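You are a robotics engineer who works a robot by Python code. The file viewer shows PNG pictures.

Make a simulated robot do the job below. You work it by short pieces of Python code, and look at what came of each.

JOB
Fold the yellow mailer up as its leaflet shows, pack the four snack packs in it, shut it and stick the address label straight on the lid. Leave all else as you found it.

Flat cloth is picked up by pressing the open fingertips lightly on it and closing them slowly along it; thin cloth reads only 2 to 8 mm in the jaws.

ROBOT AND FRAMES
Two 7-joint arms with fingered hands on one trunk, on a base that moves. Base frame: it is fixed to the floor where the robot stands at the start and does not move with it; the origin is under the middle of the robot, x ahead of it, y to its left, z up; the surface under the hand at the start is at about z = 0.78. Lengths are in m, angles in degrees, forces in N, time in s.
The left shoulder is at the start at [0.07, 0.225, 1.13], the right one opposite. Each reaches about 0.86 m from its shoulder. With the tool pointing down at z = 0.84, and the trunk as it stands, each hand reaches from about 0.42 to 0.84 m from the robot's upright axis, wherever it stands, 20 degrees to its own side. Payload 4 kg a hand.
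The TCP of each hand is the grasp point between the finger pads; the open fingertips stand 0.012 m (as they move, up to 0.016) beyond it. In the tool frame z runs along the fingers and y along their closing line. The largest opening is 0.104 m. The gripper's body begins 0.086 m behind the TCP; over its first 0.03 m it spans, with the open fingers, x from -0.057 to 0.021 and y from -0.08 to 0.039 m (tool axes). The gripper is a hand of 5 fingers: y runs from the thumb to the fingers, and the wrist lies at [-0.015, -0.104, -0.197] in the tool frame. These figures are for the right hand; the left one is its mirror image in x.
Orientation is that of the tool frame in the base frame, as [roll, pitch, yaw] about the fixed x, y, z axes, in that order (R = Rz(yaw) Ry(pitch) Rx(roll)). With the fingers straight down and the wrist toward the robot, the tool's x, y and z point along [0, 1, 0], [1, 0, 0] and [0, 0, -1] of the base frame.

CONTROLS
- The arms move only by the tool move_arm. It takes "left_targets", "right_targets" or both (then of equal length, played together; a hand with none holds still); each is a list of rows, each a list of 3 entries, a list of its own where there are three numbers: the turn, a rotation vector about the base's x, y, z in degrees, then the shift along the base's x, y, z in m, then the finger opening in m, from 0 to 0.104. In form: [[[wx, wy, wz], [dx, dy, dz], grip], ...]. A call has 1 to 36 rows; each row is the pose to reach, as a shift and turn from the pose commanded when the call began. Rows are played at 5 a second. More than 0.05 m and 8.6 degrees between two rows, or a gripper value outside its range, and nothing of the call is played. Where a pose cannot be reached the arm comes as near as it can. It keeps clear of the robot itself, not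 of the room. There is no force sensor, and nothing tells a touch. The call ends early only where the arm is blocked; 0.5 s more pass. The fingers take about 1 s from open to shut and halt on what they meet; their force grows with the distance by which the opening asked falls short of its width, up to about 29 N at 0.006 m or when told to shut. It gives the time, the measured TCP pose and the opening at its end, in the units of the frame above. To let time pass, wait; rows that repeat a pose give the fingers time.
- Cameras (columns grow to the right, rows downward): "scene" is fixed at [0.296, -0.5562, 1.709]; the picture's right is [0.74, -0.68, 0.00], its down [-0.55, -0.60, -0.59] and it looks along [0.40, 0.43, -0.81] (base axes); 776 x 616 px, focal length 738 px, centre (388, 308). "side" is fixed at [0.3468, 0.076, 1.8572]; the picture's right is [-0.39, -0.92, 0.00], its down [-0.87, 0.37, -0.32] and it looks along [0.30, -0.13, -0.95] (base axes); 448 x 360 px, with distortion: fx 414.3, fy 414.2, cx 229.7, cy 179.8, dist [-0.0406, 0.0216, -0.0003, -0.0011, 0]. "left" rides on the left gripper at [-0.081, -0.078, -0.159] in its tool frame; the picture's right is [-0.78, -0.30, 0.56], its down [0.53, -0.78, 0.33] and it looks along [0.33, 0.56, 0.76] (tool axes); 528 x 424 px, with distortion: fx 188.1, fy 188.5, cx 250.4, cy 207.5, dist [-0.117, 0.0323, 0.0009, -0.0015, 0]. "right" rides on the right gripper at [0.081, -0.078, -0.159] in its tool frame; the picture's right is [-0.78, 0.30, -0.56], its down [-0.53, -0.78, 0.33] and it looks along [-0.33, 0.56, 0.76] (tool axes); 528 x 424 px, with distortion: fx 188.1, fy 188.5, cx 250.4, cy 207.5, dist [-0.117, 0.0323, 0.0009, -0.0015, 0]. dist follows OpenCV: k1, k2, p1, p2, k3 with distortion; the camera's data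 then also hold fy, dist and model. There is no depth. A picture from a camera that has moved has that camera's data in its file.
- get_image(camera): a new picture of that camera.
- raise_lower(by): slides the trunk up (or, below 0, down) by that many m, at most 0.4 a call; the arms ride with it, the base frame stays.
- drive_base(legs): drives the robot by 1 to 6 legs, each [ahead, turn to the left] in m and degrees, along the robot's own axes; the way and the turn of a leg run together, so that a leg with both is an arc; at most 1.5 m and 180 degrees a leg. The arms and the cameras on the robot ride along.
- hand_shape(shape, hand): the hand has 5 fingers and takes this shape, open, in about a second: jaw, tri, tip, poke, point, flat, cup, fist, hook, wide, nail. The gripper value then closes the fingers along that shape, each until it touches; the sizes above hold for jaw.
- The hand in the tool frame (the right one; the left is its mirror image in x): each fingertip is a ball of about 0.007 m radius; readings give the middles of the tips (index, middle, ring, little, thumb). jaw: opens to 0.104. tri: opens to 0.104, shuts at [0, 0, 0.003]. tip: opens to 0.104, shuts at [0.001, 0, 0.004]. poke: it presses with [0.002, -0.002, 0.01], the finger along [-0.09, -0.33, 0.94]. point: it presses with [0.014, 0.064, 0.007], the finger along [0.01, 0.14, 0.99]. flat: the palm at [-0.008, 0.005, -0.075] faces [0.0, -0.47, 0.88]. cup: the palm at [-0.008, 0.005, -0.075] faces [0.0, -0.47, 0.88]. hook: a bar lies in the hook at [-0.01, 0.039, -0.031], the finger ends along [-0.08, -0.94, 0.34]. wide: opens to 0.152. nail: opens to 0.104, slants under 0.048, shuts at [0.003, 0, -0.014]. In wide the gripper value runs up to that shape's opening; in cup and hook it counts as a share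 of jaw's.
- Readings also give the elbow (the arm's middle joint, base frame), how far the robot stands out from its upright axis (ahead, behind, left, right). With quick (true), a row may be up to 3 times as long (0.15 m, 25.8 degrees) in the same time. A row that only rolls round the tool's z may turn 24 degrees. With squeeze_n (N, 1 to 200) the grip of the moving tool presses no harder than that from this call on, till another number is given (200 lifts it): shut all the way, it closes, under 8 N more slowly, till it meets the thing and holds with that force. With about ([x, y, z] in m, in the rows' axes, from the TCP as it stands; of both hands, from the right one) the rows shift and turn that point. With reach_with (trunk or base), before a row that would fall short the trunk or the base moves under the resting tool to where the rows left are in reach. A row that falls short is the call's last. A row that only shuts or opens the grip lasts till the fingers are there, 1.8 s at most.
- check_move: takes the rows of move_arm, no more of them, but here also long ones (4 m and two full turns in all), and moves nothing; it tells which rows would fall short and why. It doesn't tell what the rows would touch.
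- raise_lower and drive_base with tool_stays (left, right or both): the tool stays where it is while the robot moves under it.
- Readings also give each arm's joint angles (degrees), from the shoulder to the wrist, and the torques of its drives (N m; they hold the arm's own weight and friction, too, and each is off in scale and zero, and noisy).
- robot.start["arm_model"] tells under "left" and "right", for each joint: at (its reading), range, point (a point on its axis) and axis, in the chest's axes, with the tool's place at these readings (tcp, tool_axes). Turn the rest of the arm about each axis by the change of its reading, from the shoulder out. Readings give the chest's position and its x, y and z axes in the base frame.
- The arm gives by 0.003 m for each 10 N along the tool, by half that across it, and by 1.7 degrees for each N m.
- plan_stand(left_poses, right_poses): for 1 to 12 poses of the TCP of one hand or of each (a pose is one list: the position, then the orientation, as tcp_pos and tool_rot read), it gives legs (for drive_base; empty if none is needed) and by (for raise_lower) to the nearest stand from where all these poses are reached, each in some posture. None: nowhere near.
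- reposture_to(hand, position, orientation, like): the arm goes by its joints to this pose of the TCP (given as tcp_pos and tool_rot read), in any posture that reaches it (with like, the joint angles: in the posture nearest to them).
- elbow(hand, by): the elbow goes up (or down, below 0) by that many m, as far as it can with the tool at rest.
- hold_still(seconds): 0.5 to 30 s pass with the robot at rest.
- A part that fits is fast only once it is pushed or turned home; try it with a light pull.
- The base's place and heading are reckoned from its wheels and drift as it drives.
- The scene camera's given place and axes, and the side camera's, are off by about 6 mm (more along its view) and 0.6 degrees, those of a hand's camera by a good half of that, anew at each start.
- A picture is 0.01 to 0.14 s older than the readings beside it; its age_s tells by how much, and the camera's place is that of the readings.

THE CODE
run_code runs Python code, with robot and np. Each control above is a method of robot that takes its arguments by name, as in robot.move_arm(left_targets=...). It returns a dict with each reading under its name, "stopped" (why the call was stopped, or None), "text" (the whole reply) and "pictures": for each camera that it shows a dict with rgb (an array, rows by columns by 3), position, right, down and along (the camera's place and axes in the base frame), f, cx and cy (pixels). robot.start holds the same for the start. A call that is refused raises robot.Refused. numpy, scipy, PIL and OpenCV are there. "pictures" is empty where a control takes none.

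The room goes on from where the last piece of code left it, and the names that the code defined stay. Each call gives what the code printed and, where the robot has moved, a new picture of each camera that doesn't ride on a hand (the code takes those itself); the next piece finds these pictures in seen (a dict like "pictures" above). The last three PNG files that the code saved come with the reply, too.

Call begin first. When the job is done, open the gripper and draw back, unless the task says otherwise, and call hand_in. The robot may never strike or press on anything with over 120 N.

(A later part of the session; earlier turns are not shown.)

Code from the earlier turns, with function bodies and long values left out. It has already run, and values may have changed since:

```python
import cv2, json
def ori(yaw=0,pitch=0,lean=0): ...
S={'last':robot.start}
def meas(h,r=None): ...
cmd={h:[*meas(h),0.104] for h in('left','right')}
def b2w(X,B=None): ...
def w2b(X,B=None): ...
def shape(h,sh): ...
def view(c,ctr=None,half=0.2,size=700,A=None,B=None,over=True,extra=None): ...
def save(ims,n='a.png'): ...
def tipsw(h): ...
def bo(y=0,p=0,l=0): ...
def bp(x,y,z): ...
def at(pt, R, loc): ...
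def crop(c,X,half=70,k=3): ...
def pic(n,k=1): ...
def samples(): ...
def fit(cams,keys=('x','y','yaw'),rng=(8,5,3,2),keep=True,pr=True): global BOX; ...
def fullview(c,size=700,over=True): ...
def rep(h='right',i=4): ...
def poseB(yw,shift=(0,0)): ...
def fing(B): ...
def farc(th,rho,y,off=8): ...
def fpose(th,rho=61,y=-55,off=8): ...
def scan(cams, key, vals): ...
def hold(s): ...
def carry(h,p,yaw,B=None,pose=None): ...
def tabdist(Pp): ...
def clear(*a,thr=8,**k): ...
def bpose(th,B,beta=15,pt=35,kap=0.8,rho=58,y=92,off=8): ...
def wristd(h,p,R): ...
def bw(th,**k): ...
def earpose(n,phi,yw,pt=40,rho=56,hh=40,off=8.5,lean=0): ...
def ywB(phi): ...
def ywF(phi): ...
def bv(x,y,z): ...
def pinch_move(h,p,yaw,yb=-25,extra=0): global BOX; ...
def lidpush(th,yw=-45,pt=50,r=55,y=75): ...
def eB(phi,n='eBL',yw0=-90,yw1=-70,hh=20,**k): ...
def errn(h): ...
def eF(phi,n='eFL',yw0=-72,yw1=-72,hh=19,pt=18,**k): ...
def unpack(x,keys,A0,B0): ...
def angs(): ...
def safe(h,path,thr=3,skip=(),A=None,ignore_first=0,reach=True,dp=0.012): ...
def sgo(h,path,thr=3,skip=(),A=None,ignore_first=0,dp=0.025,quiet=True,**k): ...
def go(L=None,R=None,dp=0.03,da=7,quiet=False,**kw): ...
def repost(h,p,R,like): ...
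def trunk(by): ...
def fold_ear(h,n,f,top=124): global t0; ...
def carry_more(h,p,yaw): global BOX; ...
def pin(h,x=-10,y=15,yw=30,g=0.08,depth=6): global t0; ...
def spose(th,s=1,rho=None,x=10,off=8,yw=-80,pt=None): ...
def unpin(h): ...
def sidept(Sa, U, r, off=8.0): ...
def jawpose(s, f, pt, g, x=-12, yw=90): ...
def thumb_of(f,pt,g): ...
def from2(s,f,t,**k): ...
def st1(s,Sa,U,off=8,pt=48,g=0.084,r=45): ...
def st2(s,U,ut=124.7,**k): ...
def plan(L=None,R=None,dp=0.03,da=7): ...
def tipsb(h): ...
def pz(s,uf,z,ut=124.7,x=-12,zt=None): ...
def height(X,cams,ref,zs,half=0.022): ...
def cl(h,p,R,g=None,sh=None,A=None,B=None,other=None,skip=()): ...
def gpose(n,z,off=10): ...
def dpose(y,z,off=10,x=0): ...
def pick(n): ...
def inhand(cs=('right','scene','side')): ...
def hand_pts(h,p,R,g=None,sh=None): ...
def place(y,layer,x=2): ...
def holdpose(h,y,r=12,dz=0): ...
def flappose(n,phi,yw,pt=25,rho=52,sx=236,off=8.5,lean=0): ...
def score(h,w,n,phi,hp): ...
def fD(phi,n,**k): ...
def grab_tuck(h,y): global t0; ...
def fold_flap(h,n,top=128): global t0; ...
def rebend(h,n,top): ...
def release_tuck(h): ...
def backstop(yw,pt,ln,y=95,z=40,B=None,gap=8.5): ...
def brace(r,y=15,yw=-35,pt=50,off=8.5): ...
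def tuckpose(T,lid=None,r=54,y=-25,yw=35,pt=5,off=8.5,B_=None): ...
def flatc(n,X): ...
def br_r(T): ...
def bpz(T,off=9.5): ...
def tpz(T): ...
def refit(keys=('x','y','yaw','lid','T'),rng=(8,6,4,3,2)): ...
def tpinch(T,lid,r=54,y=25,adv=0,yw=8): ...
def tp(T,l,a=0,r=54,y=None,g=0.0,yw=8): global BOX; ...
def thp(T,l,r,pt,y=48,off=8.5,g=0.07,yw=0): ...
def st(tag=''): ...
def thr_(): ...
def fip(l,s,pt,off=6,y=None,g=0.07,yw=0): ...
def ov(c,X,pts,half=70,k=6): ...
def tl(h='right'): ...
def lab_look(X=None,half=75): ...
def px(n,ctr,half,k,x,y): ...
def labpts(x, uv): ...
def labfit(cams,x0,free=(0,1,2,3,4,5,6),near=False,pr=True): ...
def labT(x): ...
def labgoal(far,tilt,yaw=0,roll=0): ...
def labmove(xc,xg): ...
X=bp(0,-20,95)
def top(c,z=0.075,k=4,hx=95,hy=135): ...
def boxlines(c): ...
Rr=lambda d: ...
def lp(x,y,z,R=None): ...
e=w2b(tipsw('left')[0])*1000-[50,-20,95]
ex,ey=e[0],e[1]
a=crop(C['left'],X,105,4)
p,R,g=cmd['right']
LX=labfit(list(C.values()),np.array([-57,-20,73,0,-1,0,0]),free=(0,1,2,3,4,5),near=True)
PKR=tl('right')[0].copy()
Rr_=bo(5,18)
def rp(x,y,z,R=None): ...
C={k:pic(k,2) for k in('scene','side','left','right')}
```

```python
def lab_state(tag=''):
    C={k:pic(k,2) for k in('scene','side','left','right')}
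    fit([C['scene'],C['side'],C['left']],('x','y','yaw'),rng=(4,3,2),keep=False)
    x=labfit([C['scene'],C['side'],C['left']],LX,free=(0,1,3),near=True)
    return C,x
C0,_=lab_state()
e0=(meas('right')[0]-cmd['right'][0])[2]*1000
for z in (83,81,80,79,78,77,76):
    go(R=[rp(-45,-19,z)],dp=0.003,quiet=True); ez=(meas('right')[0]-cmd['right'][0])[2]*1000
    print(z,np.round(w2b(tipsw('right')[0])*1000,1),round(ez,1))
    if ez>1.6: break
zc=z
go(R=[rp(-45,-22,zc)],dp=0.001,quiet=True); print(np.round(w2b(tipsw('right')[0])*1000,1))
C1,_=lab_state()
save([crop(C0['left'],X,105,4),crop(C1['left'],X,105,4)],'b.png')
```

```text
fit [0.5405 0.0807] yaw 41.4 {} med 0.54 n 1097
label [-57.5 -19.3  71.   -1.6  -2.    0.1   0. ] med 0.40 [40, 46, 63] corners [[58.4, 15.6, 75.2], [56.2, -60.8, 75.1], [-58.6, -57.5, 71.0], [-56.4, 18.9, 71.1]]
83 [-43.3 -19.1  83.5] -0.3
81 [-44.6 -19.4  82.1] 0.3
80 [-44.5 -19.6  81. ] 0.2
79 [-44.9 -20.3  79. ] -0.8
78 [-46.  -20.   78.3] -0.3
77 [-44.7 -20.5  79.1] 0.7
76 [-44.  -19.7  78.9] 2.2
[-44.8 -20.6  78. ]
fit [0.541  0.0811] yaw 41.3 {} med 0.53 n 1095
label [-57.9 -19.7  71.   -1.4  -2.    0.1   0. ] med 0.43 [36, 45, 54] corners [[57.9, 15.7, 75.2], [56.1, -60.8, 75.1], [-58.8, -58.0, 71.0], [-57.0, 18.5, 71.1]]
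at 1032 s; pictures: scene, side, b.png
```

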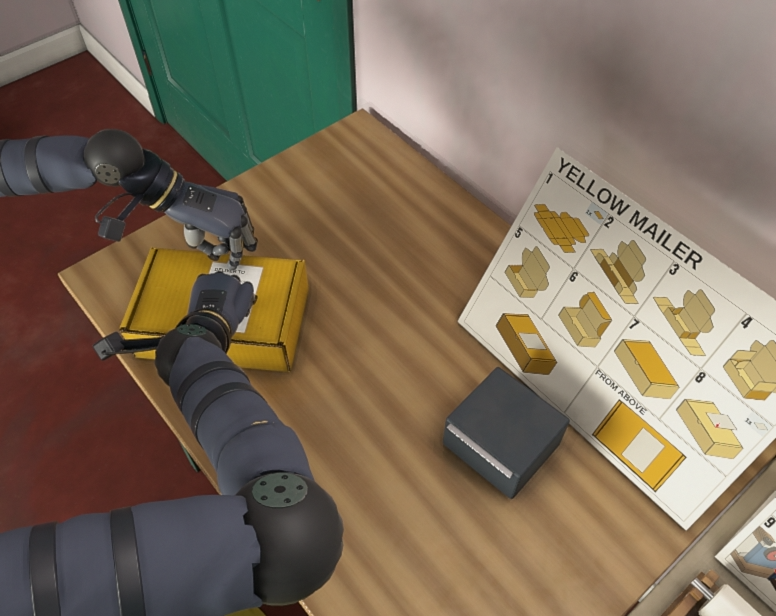

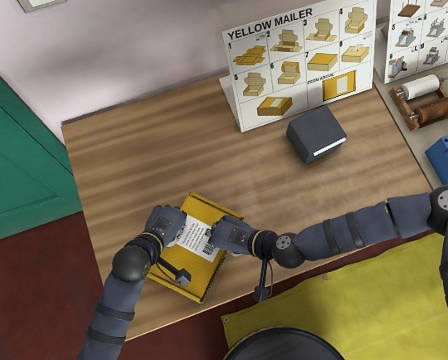

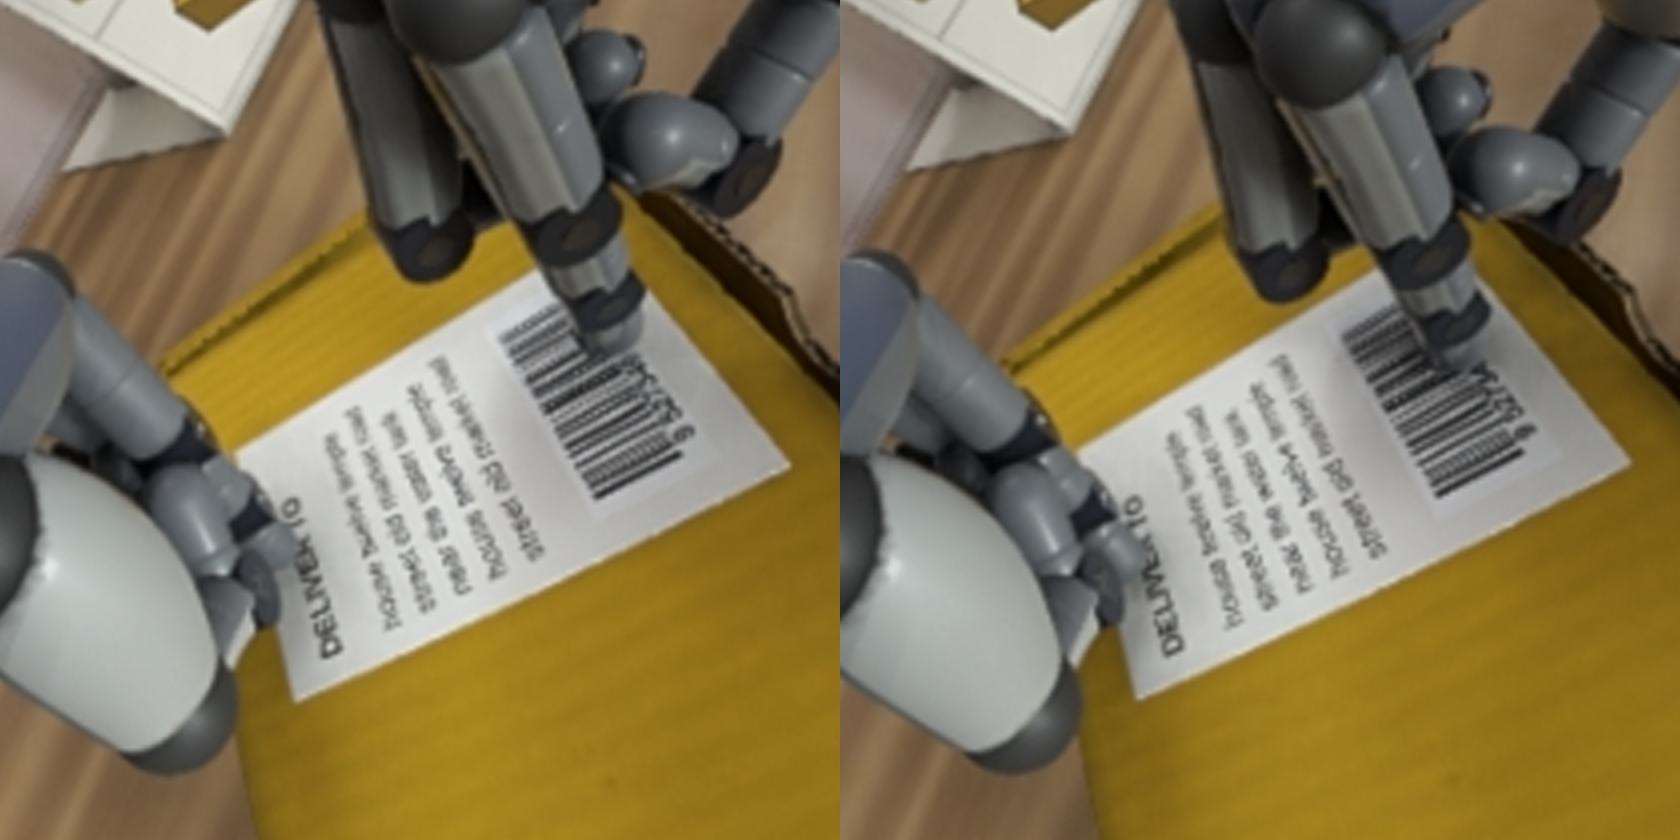

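```python
go(R=[rp(-45,-25,zc)],dp=0.001,quiet=True); print(np.round(w2b(tipsw('right')[0])*1000,1))
C2,_=lab_state()
go(R=[rp(-45,-24,zc+12)],dp=0.004,quiet=True); hold(0.5)
C3,_=lab_state()
save([crop(C2['left'],X,105,4),crop(C3['left'],X,105,4)],'b.png')
```

```text
[-43.9 -23.3  79.5]
fit [0.5409 0.0811] yaw 41.3 {} med 0.51 n 1073
label [-58.  -19.7  71.   -1.4  -2.    0.1   0. ] med 0.41 [34, 46, 53] corners [[57.9, 15.7, 75.2], [56.0, -60.7, 75.1], [-58.9, -57.9, 71.0], [-57.0, 18.6, 71.1]]
fit [0.5409 0.0807] yaw 41.4 {} med 0.60 n 1040
label [-58.2 -20.1  71.   -1.3  -2.    0.1   0. ] med 0.29 [34, 45, 64] corners [[57.5, 15.5, 75.2], [55.8, -60.9, 75.1], [-59.1, -58.3, 71.0], [-57.4, 18.1, 71.1]]
at 1035 s; pictures: scene, side, b.png
```

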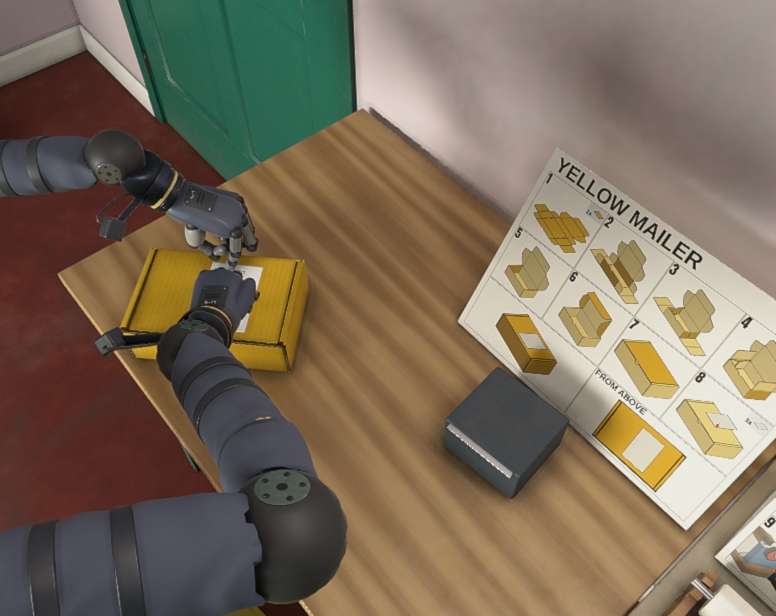

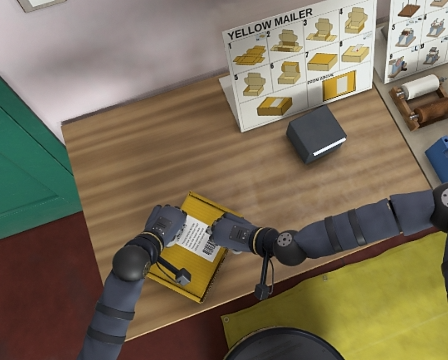

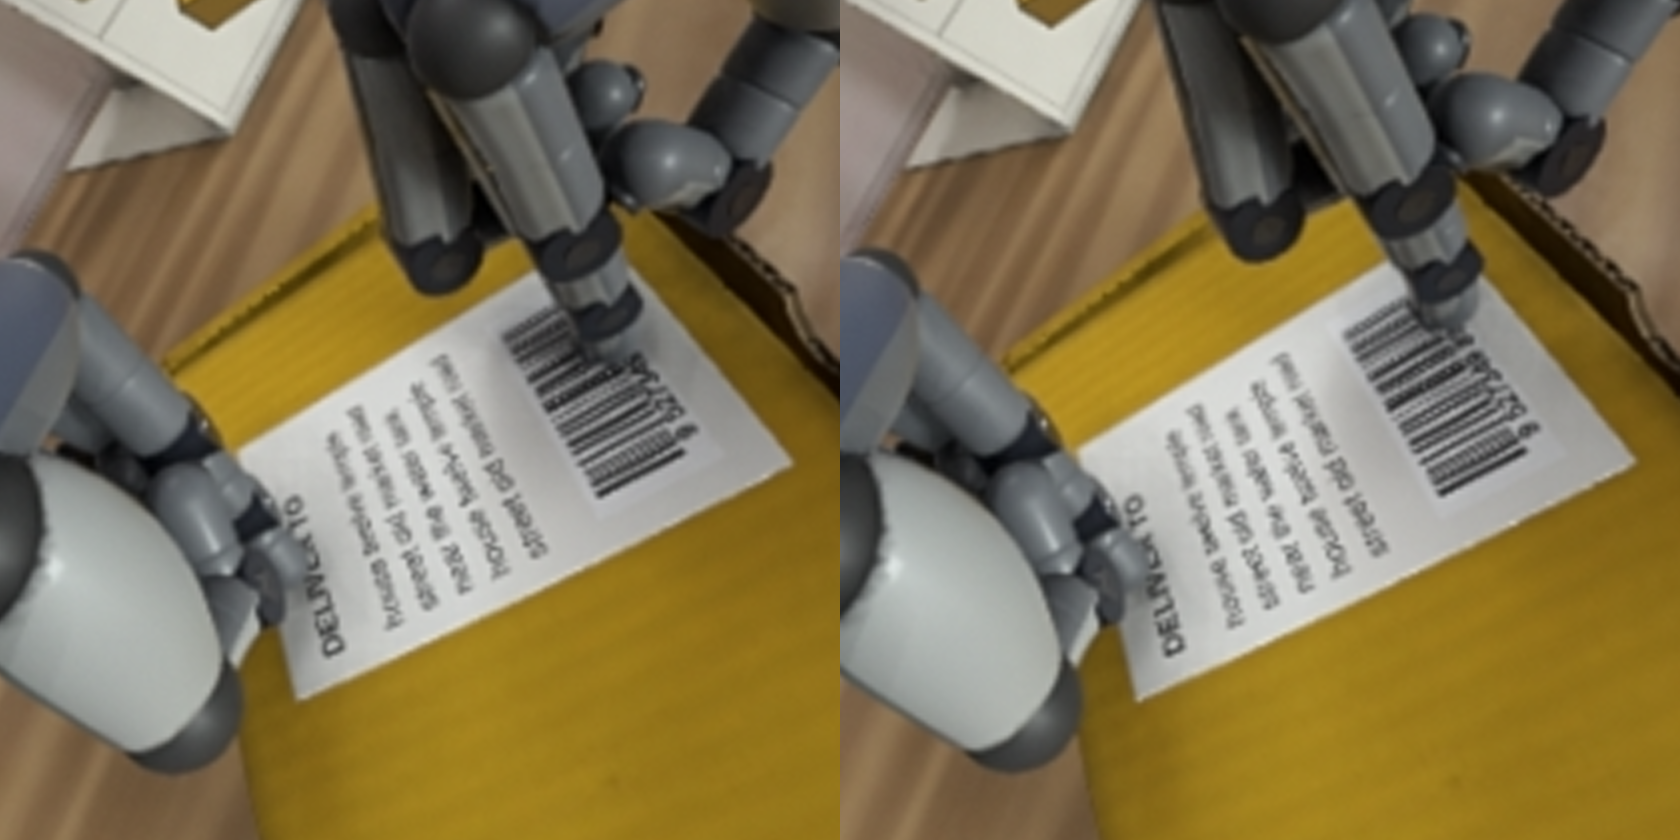

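```python
go(L=[lp(50-ex,-20-ey,100)],dp=0.006,quiet=True)
sgo('left',[lp(55,70,160),(np.array([0.47,0.33,0.97]),ori(-45,18),None)],thr=8)
log=[]
pts=[(x,y) for i,x in enumerate((48,24,0,-24,-48)) for y in ((8,-21,-50) if i%2==0 else (-50,-21,8))]
for x,y in pts:
    zc=78.7+0.036*(x+45)
    go(R=[rp(x,y,zc+10),rp(x,y,zc+1),rp(x,y,zc-2),rp(x,y,zc-3.5),rp(x,y,zc-3.5)],dp=0.02,quiet=True)
    ez=(meas('right')[0]-cmd['right'][0])[2]*1000; log.append((x,y,round(float(ez),1)))
    go(R=[rp(x,y,zc+10)],dp=0.02,quiet=True)
    if ez>8: print('too hard'); break
print(log)
```

```text
[(48, 8, 3.4), (48, -21, 3.1), (48, -50, 3.3), (24, -50, 2.2), (24, -21, 2.7), (24, 8, 3.8), (0, 8, 3.9), (0, -21, 3.1), (0, -50, 2.0), (-24, -50, 4.0), (-24, -21, 3.4), (-24, 8, 2.4), (-48, 8, 2.9), (-48, -21, 4.1), (-48, -50, 3.4)]
at 1070 s; pictures: scene, side
```

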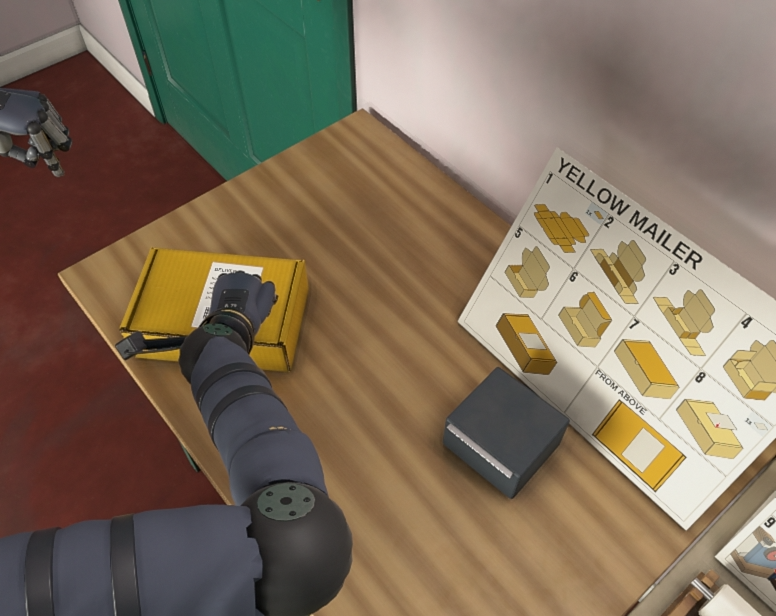

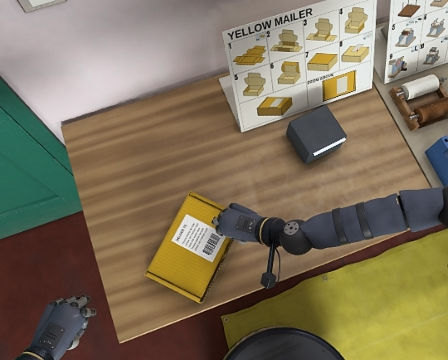

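```python
go(R=[rp(0,-21,92),rp(0,-21,81),rp(0,-21,77),rp(0,-21,75)],dp=0.02,quiet=True); hold(2.0)
print((meas('right')[0]-cmd['right'][0])*1000)
go(R=[rp(0,-21,82),rp(0,-21,110)],dp=0.012,quiet=True)
sgo('right',[(bp(-110,-90,175),bo(-5,22),None)],thr=8)
C={k:pic(k,3) for k in('scene','side','left','right')}
save([fullview(C['right'],800,False),fullview(C['left'],800,False)],'b.png')
sgo('right',[(np.array([0.48,-0.28,1.0]),ori(15,20),None)],thr=8)
shape('right','jaw'); shape('left','jaw'); hold(5)
C={k:pic(k,4) for k in('scene','side','left','right')}
fit([C['scene'],C['side'],C['left']],('x','y','yaw','lid'),rng=(4,3,2))
LX=labfit([C['scene'],C['side'],C['left']],LX,free=(0,1,2,3,4,5),near=True)
for k in('scene','side'): print(k,boxlines(C[k]))
save([top(C['scene'],z=0.073,k=3)[0],top(C['side'],z=0.073,k=3)[0]],'a.png')
save([view(C['scene'],half=0.17,ctr=b2w([0,0,0.05]),over=False),crop(C['left'],b2w([0,0,0.05]),70,5)],'c.png')
print(S['last']['left_finger_gap'],S['last']['right_finger_gap'])
```

```text
[ 0.7539 -0.5115  6.1242]
fit [0.5405 0.0817] yaw 41.4 {'lid': 94.6} med 0.42 n 1651
label [-57.6 -18.7  71.   -1.5  -1.8  -0.2   0. ] med 0.11 [88, 88, 88] corners [[58.3, 16.5, 74.4], [56.3, -60.0, 74.7], [-58.6, -56.9, 71.1], [-56.6, 19.6, 70.8]]
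scene {'Lgap': (np.float64(0.56), np.float64(105.6)), 'Rgap': (np.float64(0.01), np.float64(-107.6)), 'back': (np.float64(-0.08), np.float64(76.1))}
side {'Lgap': (np.float64(0.09), np.float64(106.1)), 'Rgap': (np.float64(-0.47), np.float64(-107.1)), 'back': (np.float64(-0.05), np.float64(77.7))}
0.0979 0.1025
at 1090 s; pictures: scene, side, b.png, a.png, c.png
```

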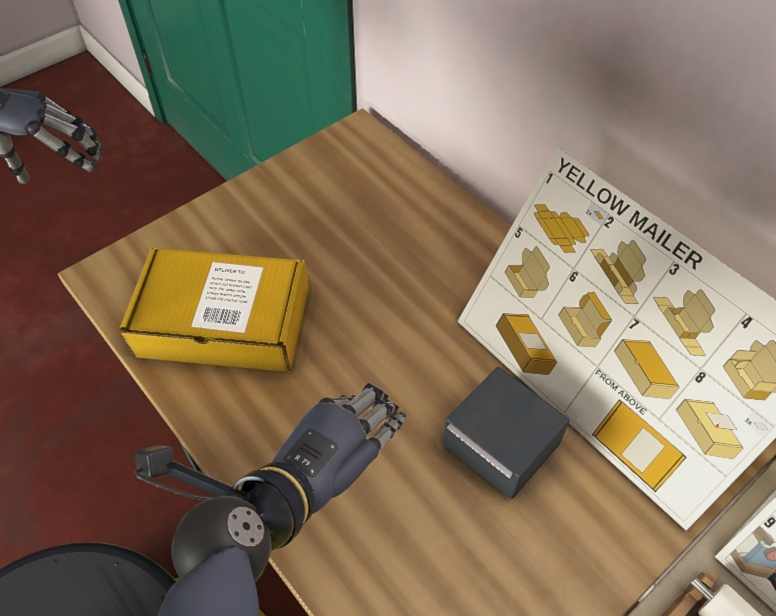

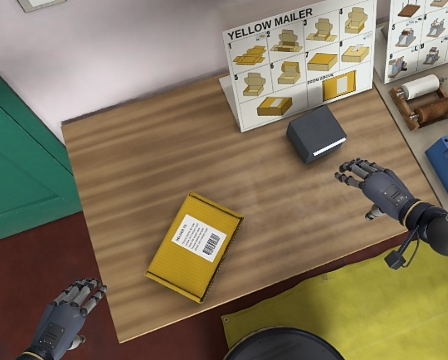

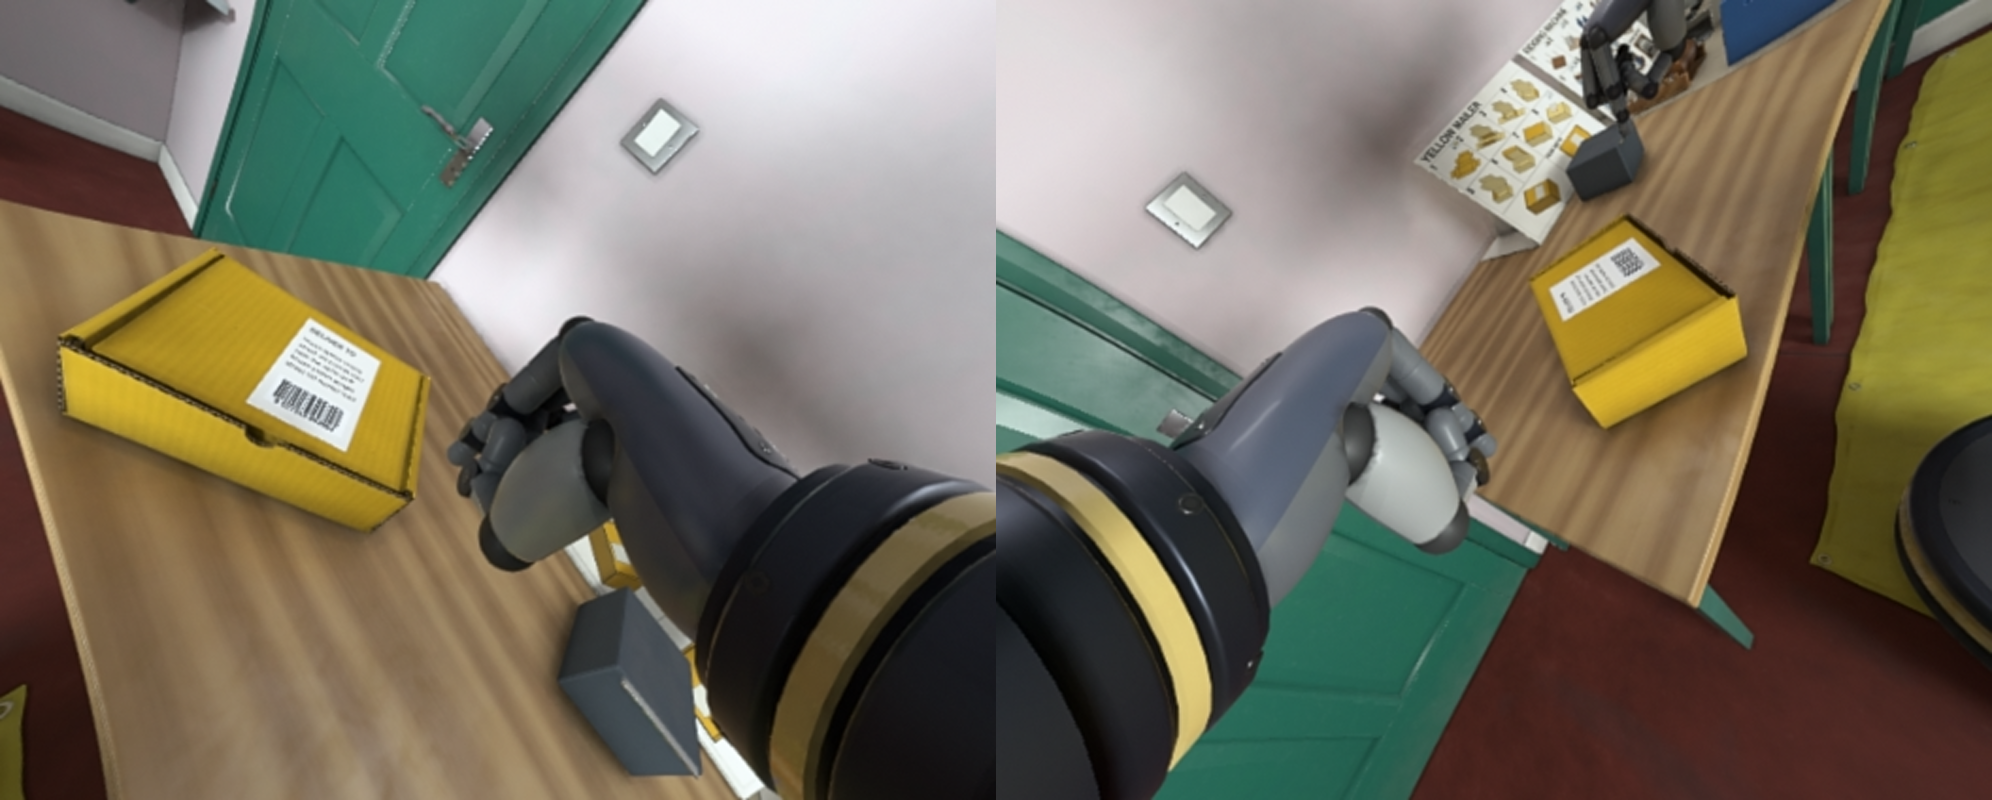

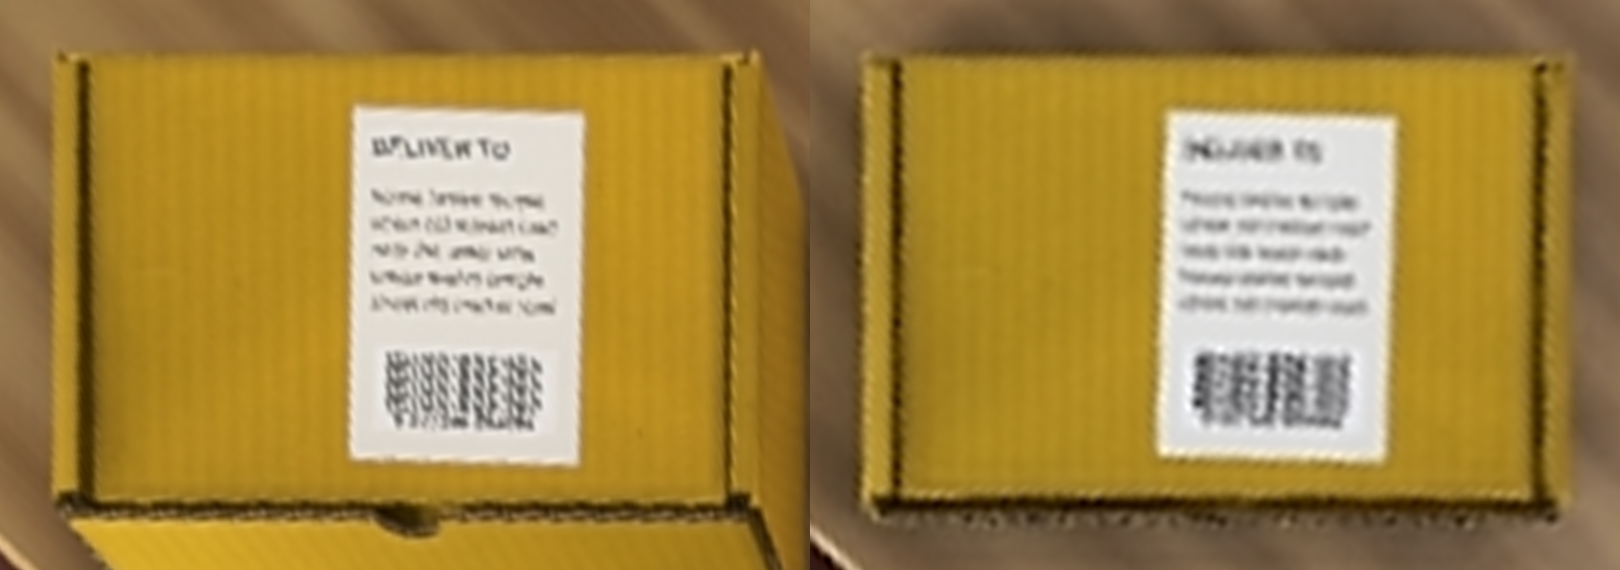

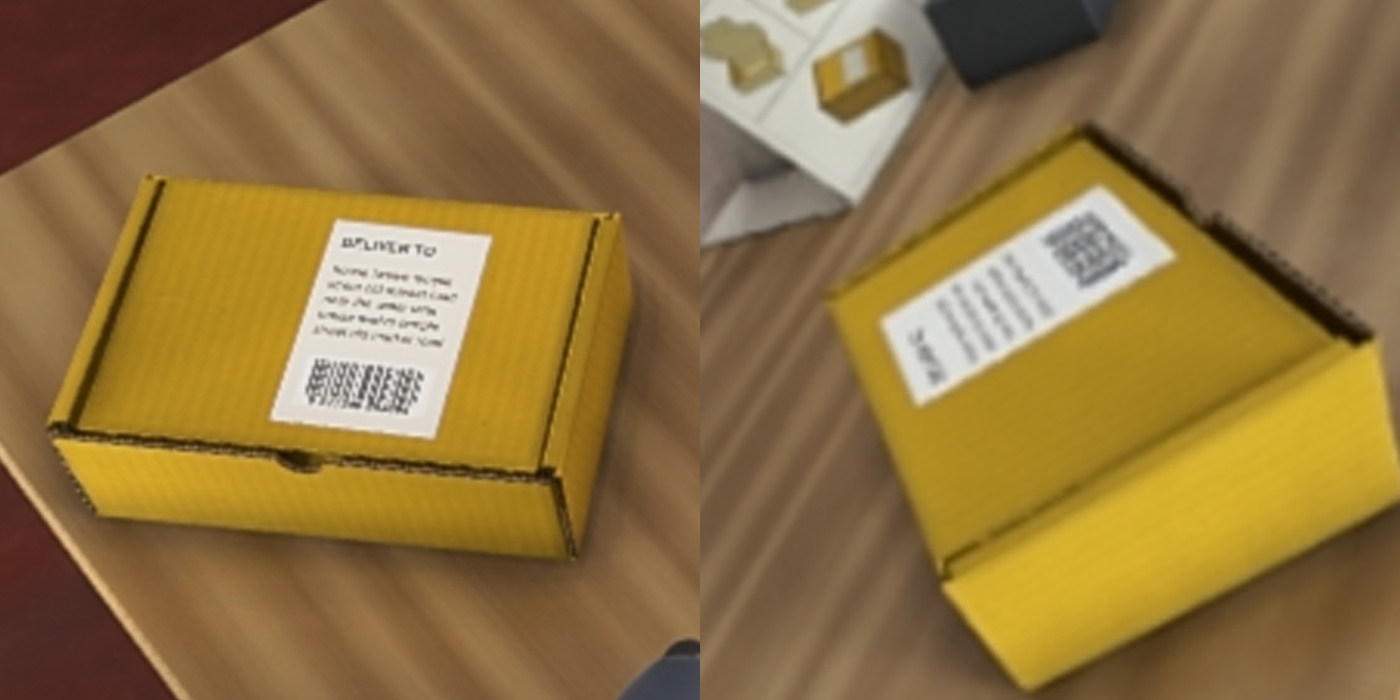

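```python
hold(15)
C={k:pic(k,3) for k in('scene','side','left')}
fit(list(C.values()),('x','y','yaw','lid'),rng=(4,3,2))
labfit(list(C.values()),LX,free=(0,1,2,3,4,5),near=True)
s0=robot.start['pictures']
save([s0['scene']['rgb'],C['scene']['rgb']],'a.png')
save([cv2.resize(s0['side']['rgb'],None,fx=2,fy=2),cv2.resize(C['side']['rgb'],None,fx=2,fy=2)],'b.png')
```

```text
fit [0.5404 0.0817] yaw 41.4 {'lid': 94.6} med 0.42 n 1651
label [-57.6 -18.7  70.9  -1.5  -1.8  -0.2   0. ] med 0.11 [88, 88, 88] corners [[58.3, 16.5, 74.4], [56.3, -60.0, 74.7], [-58.6, -56.9, 71.1], [-56.6, 19.6, 70.8]]
at 1109 s; pictures: scene, side, a.png, b.png
```

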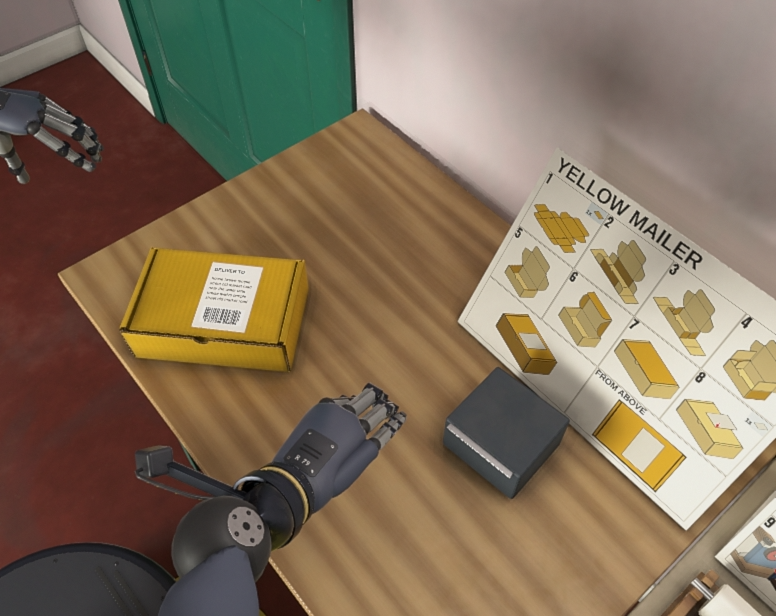

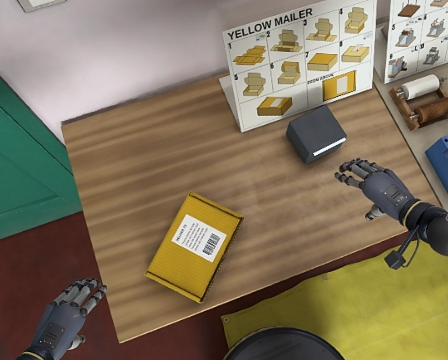

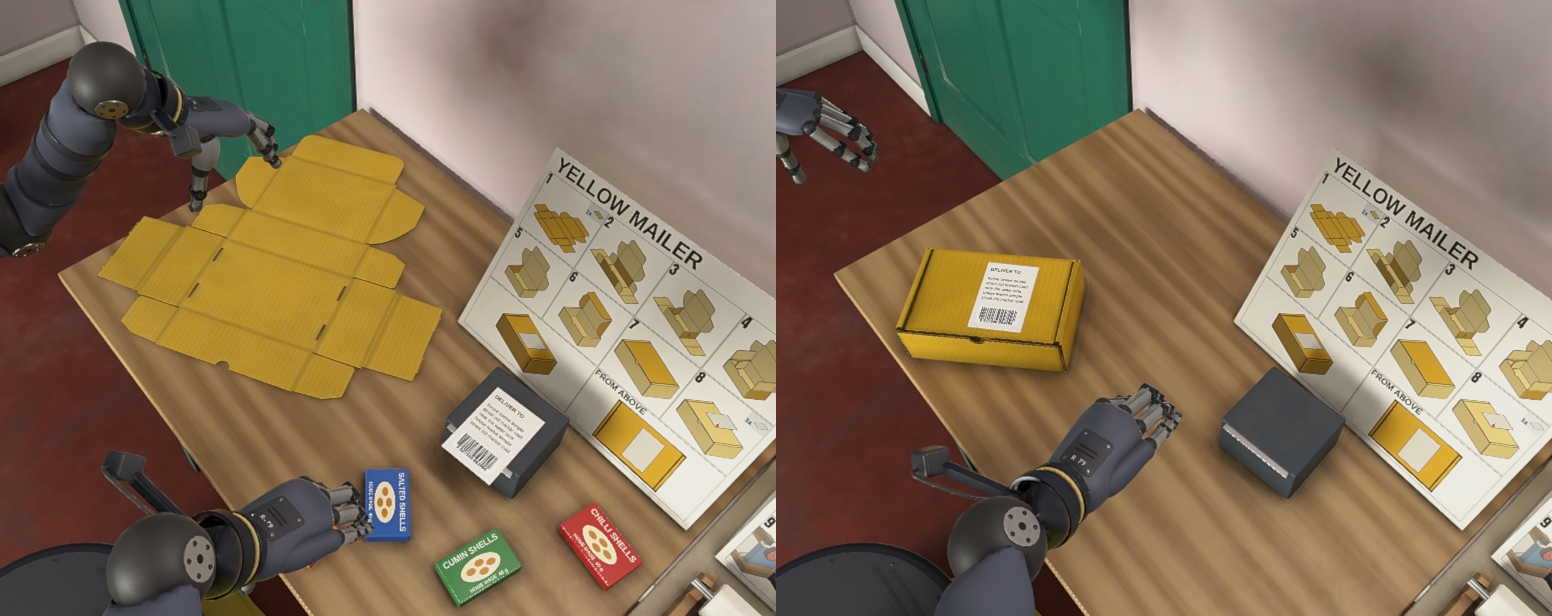

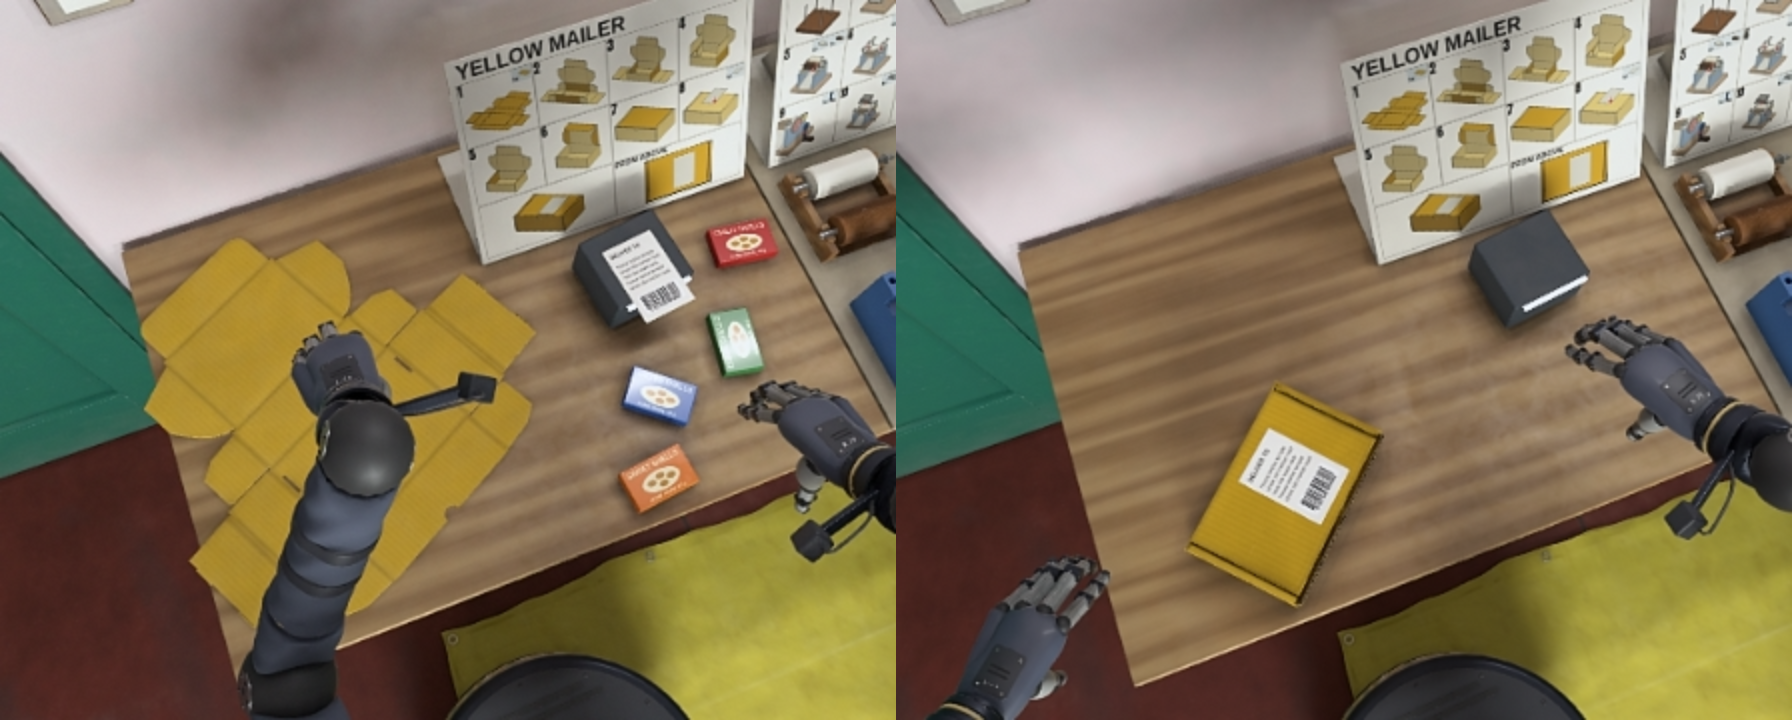

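Request:
hand_in()

```text
Handed in.
```

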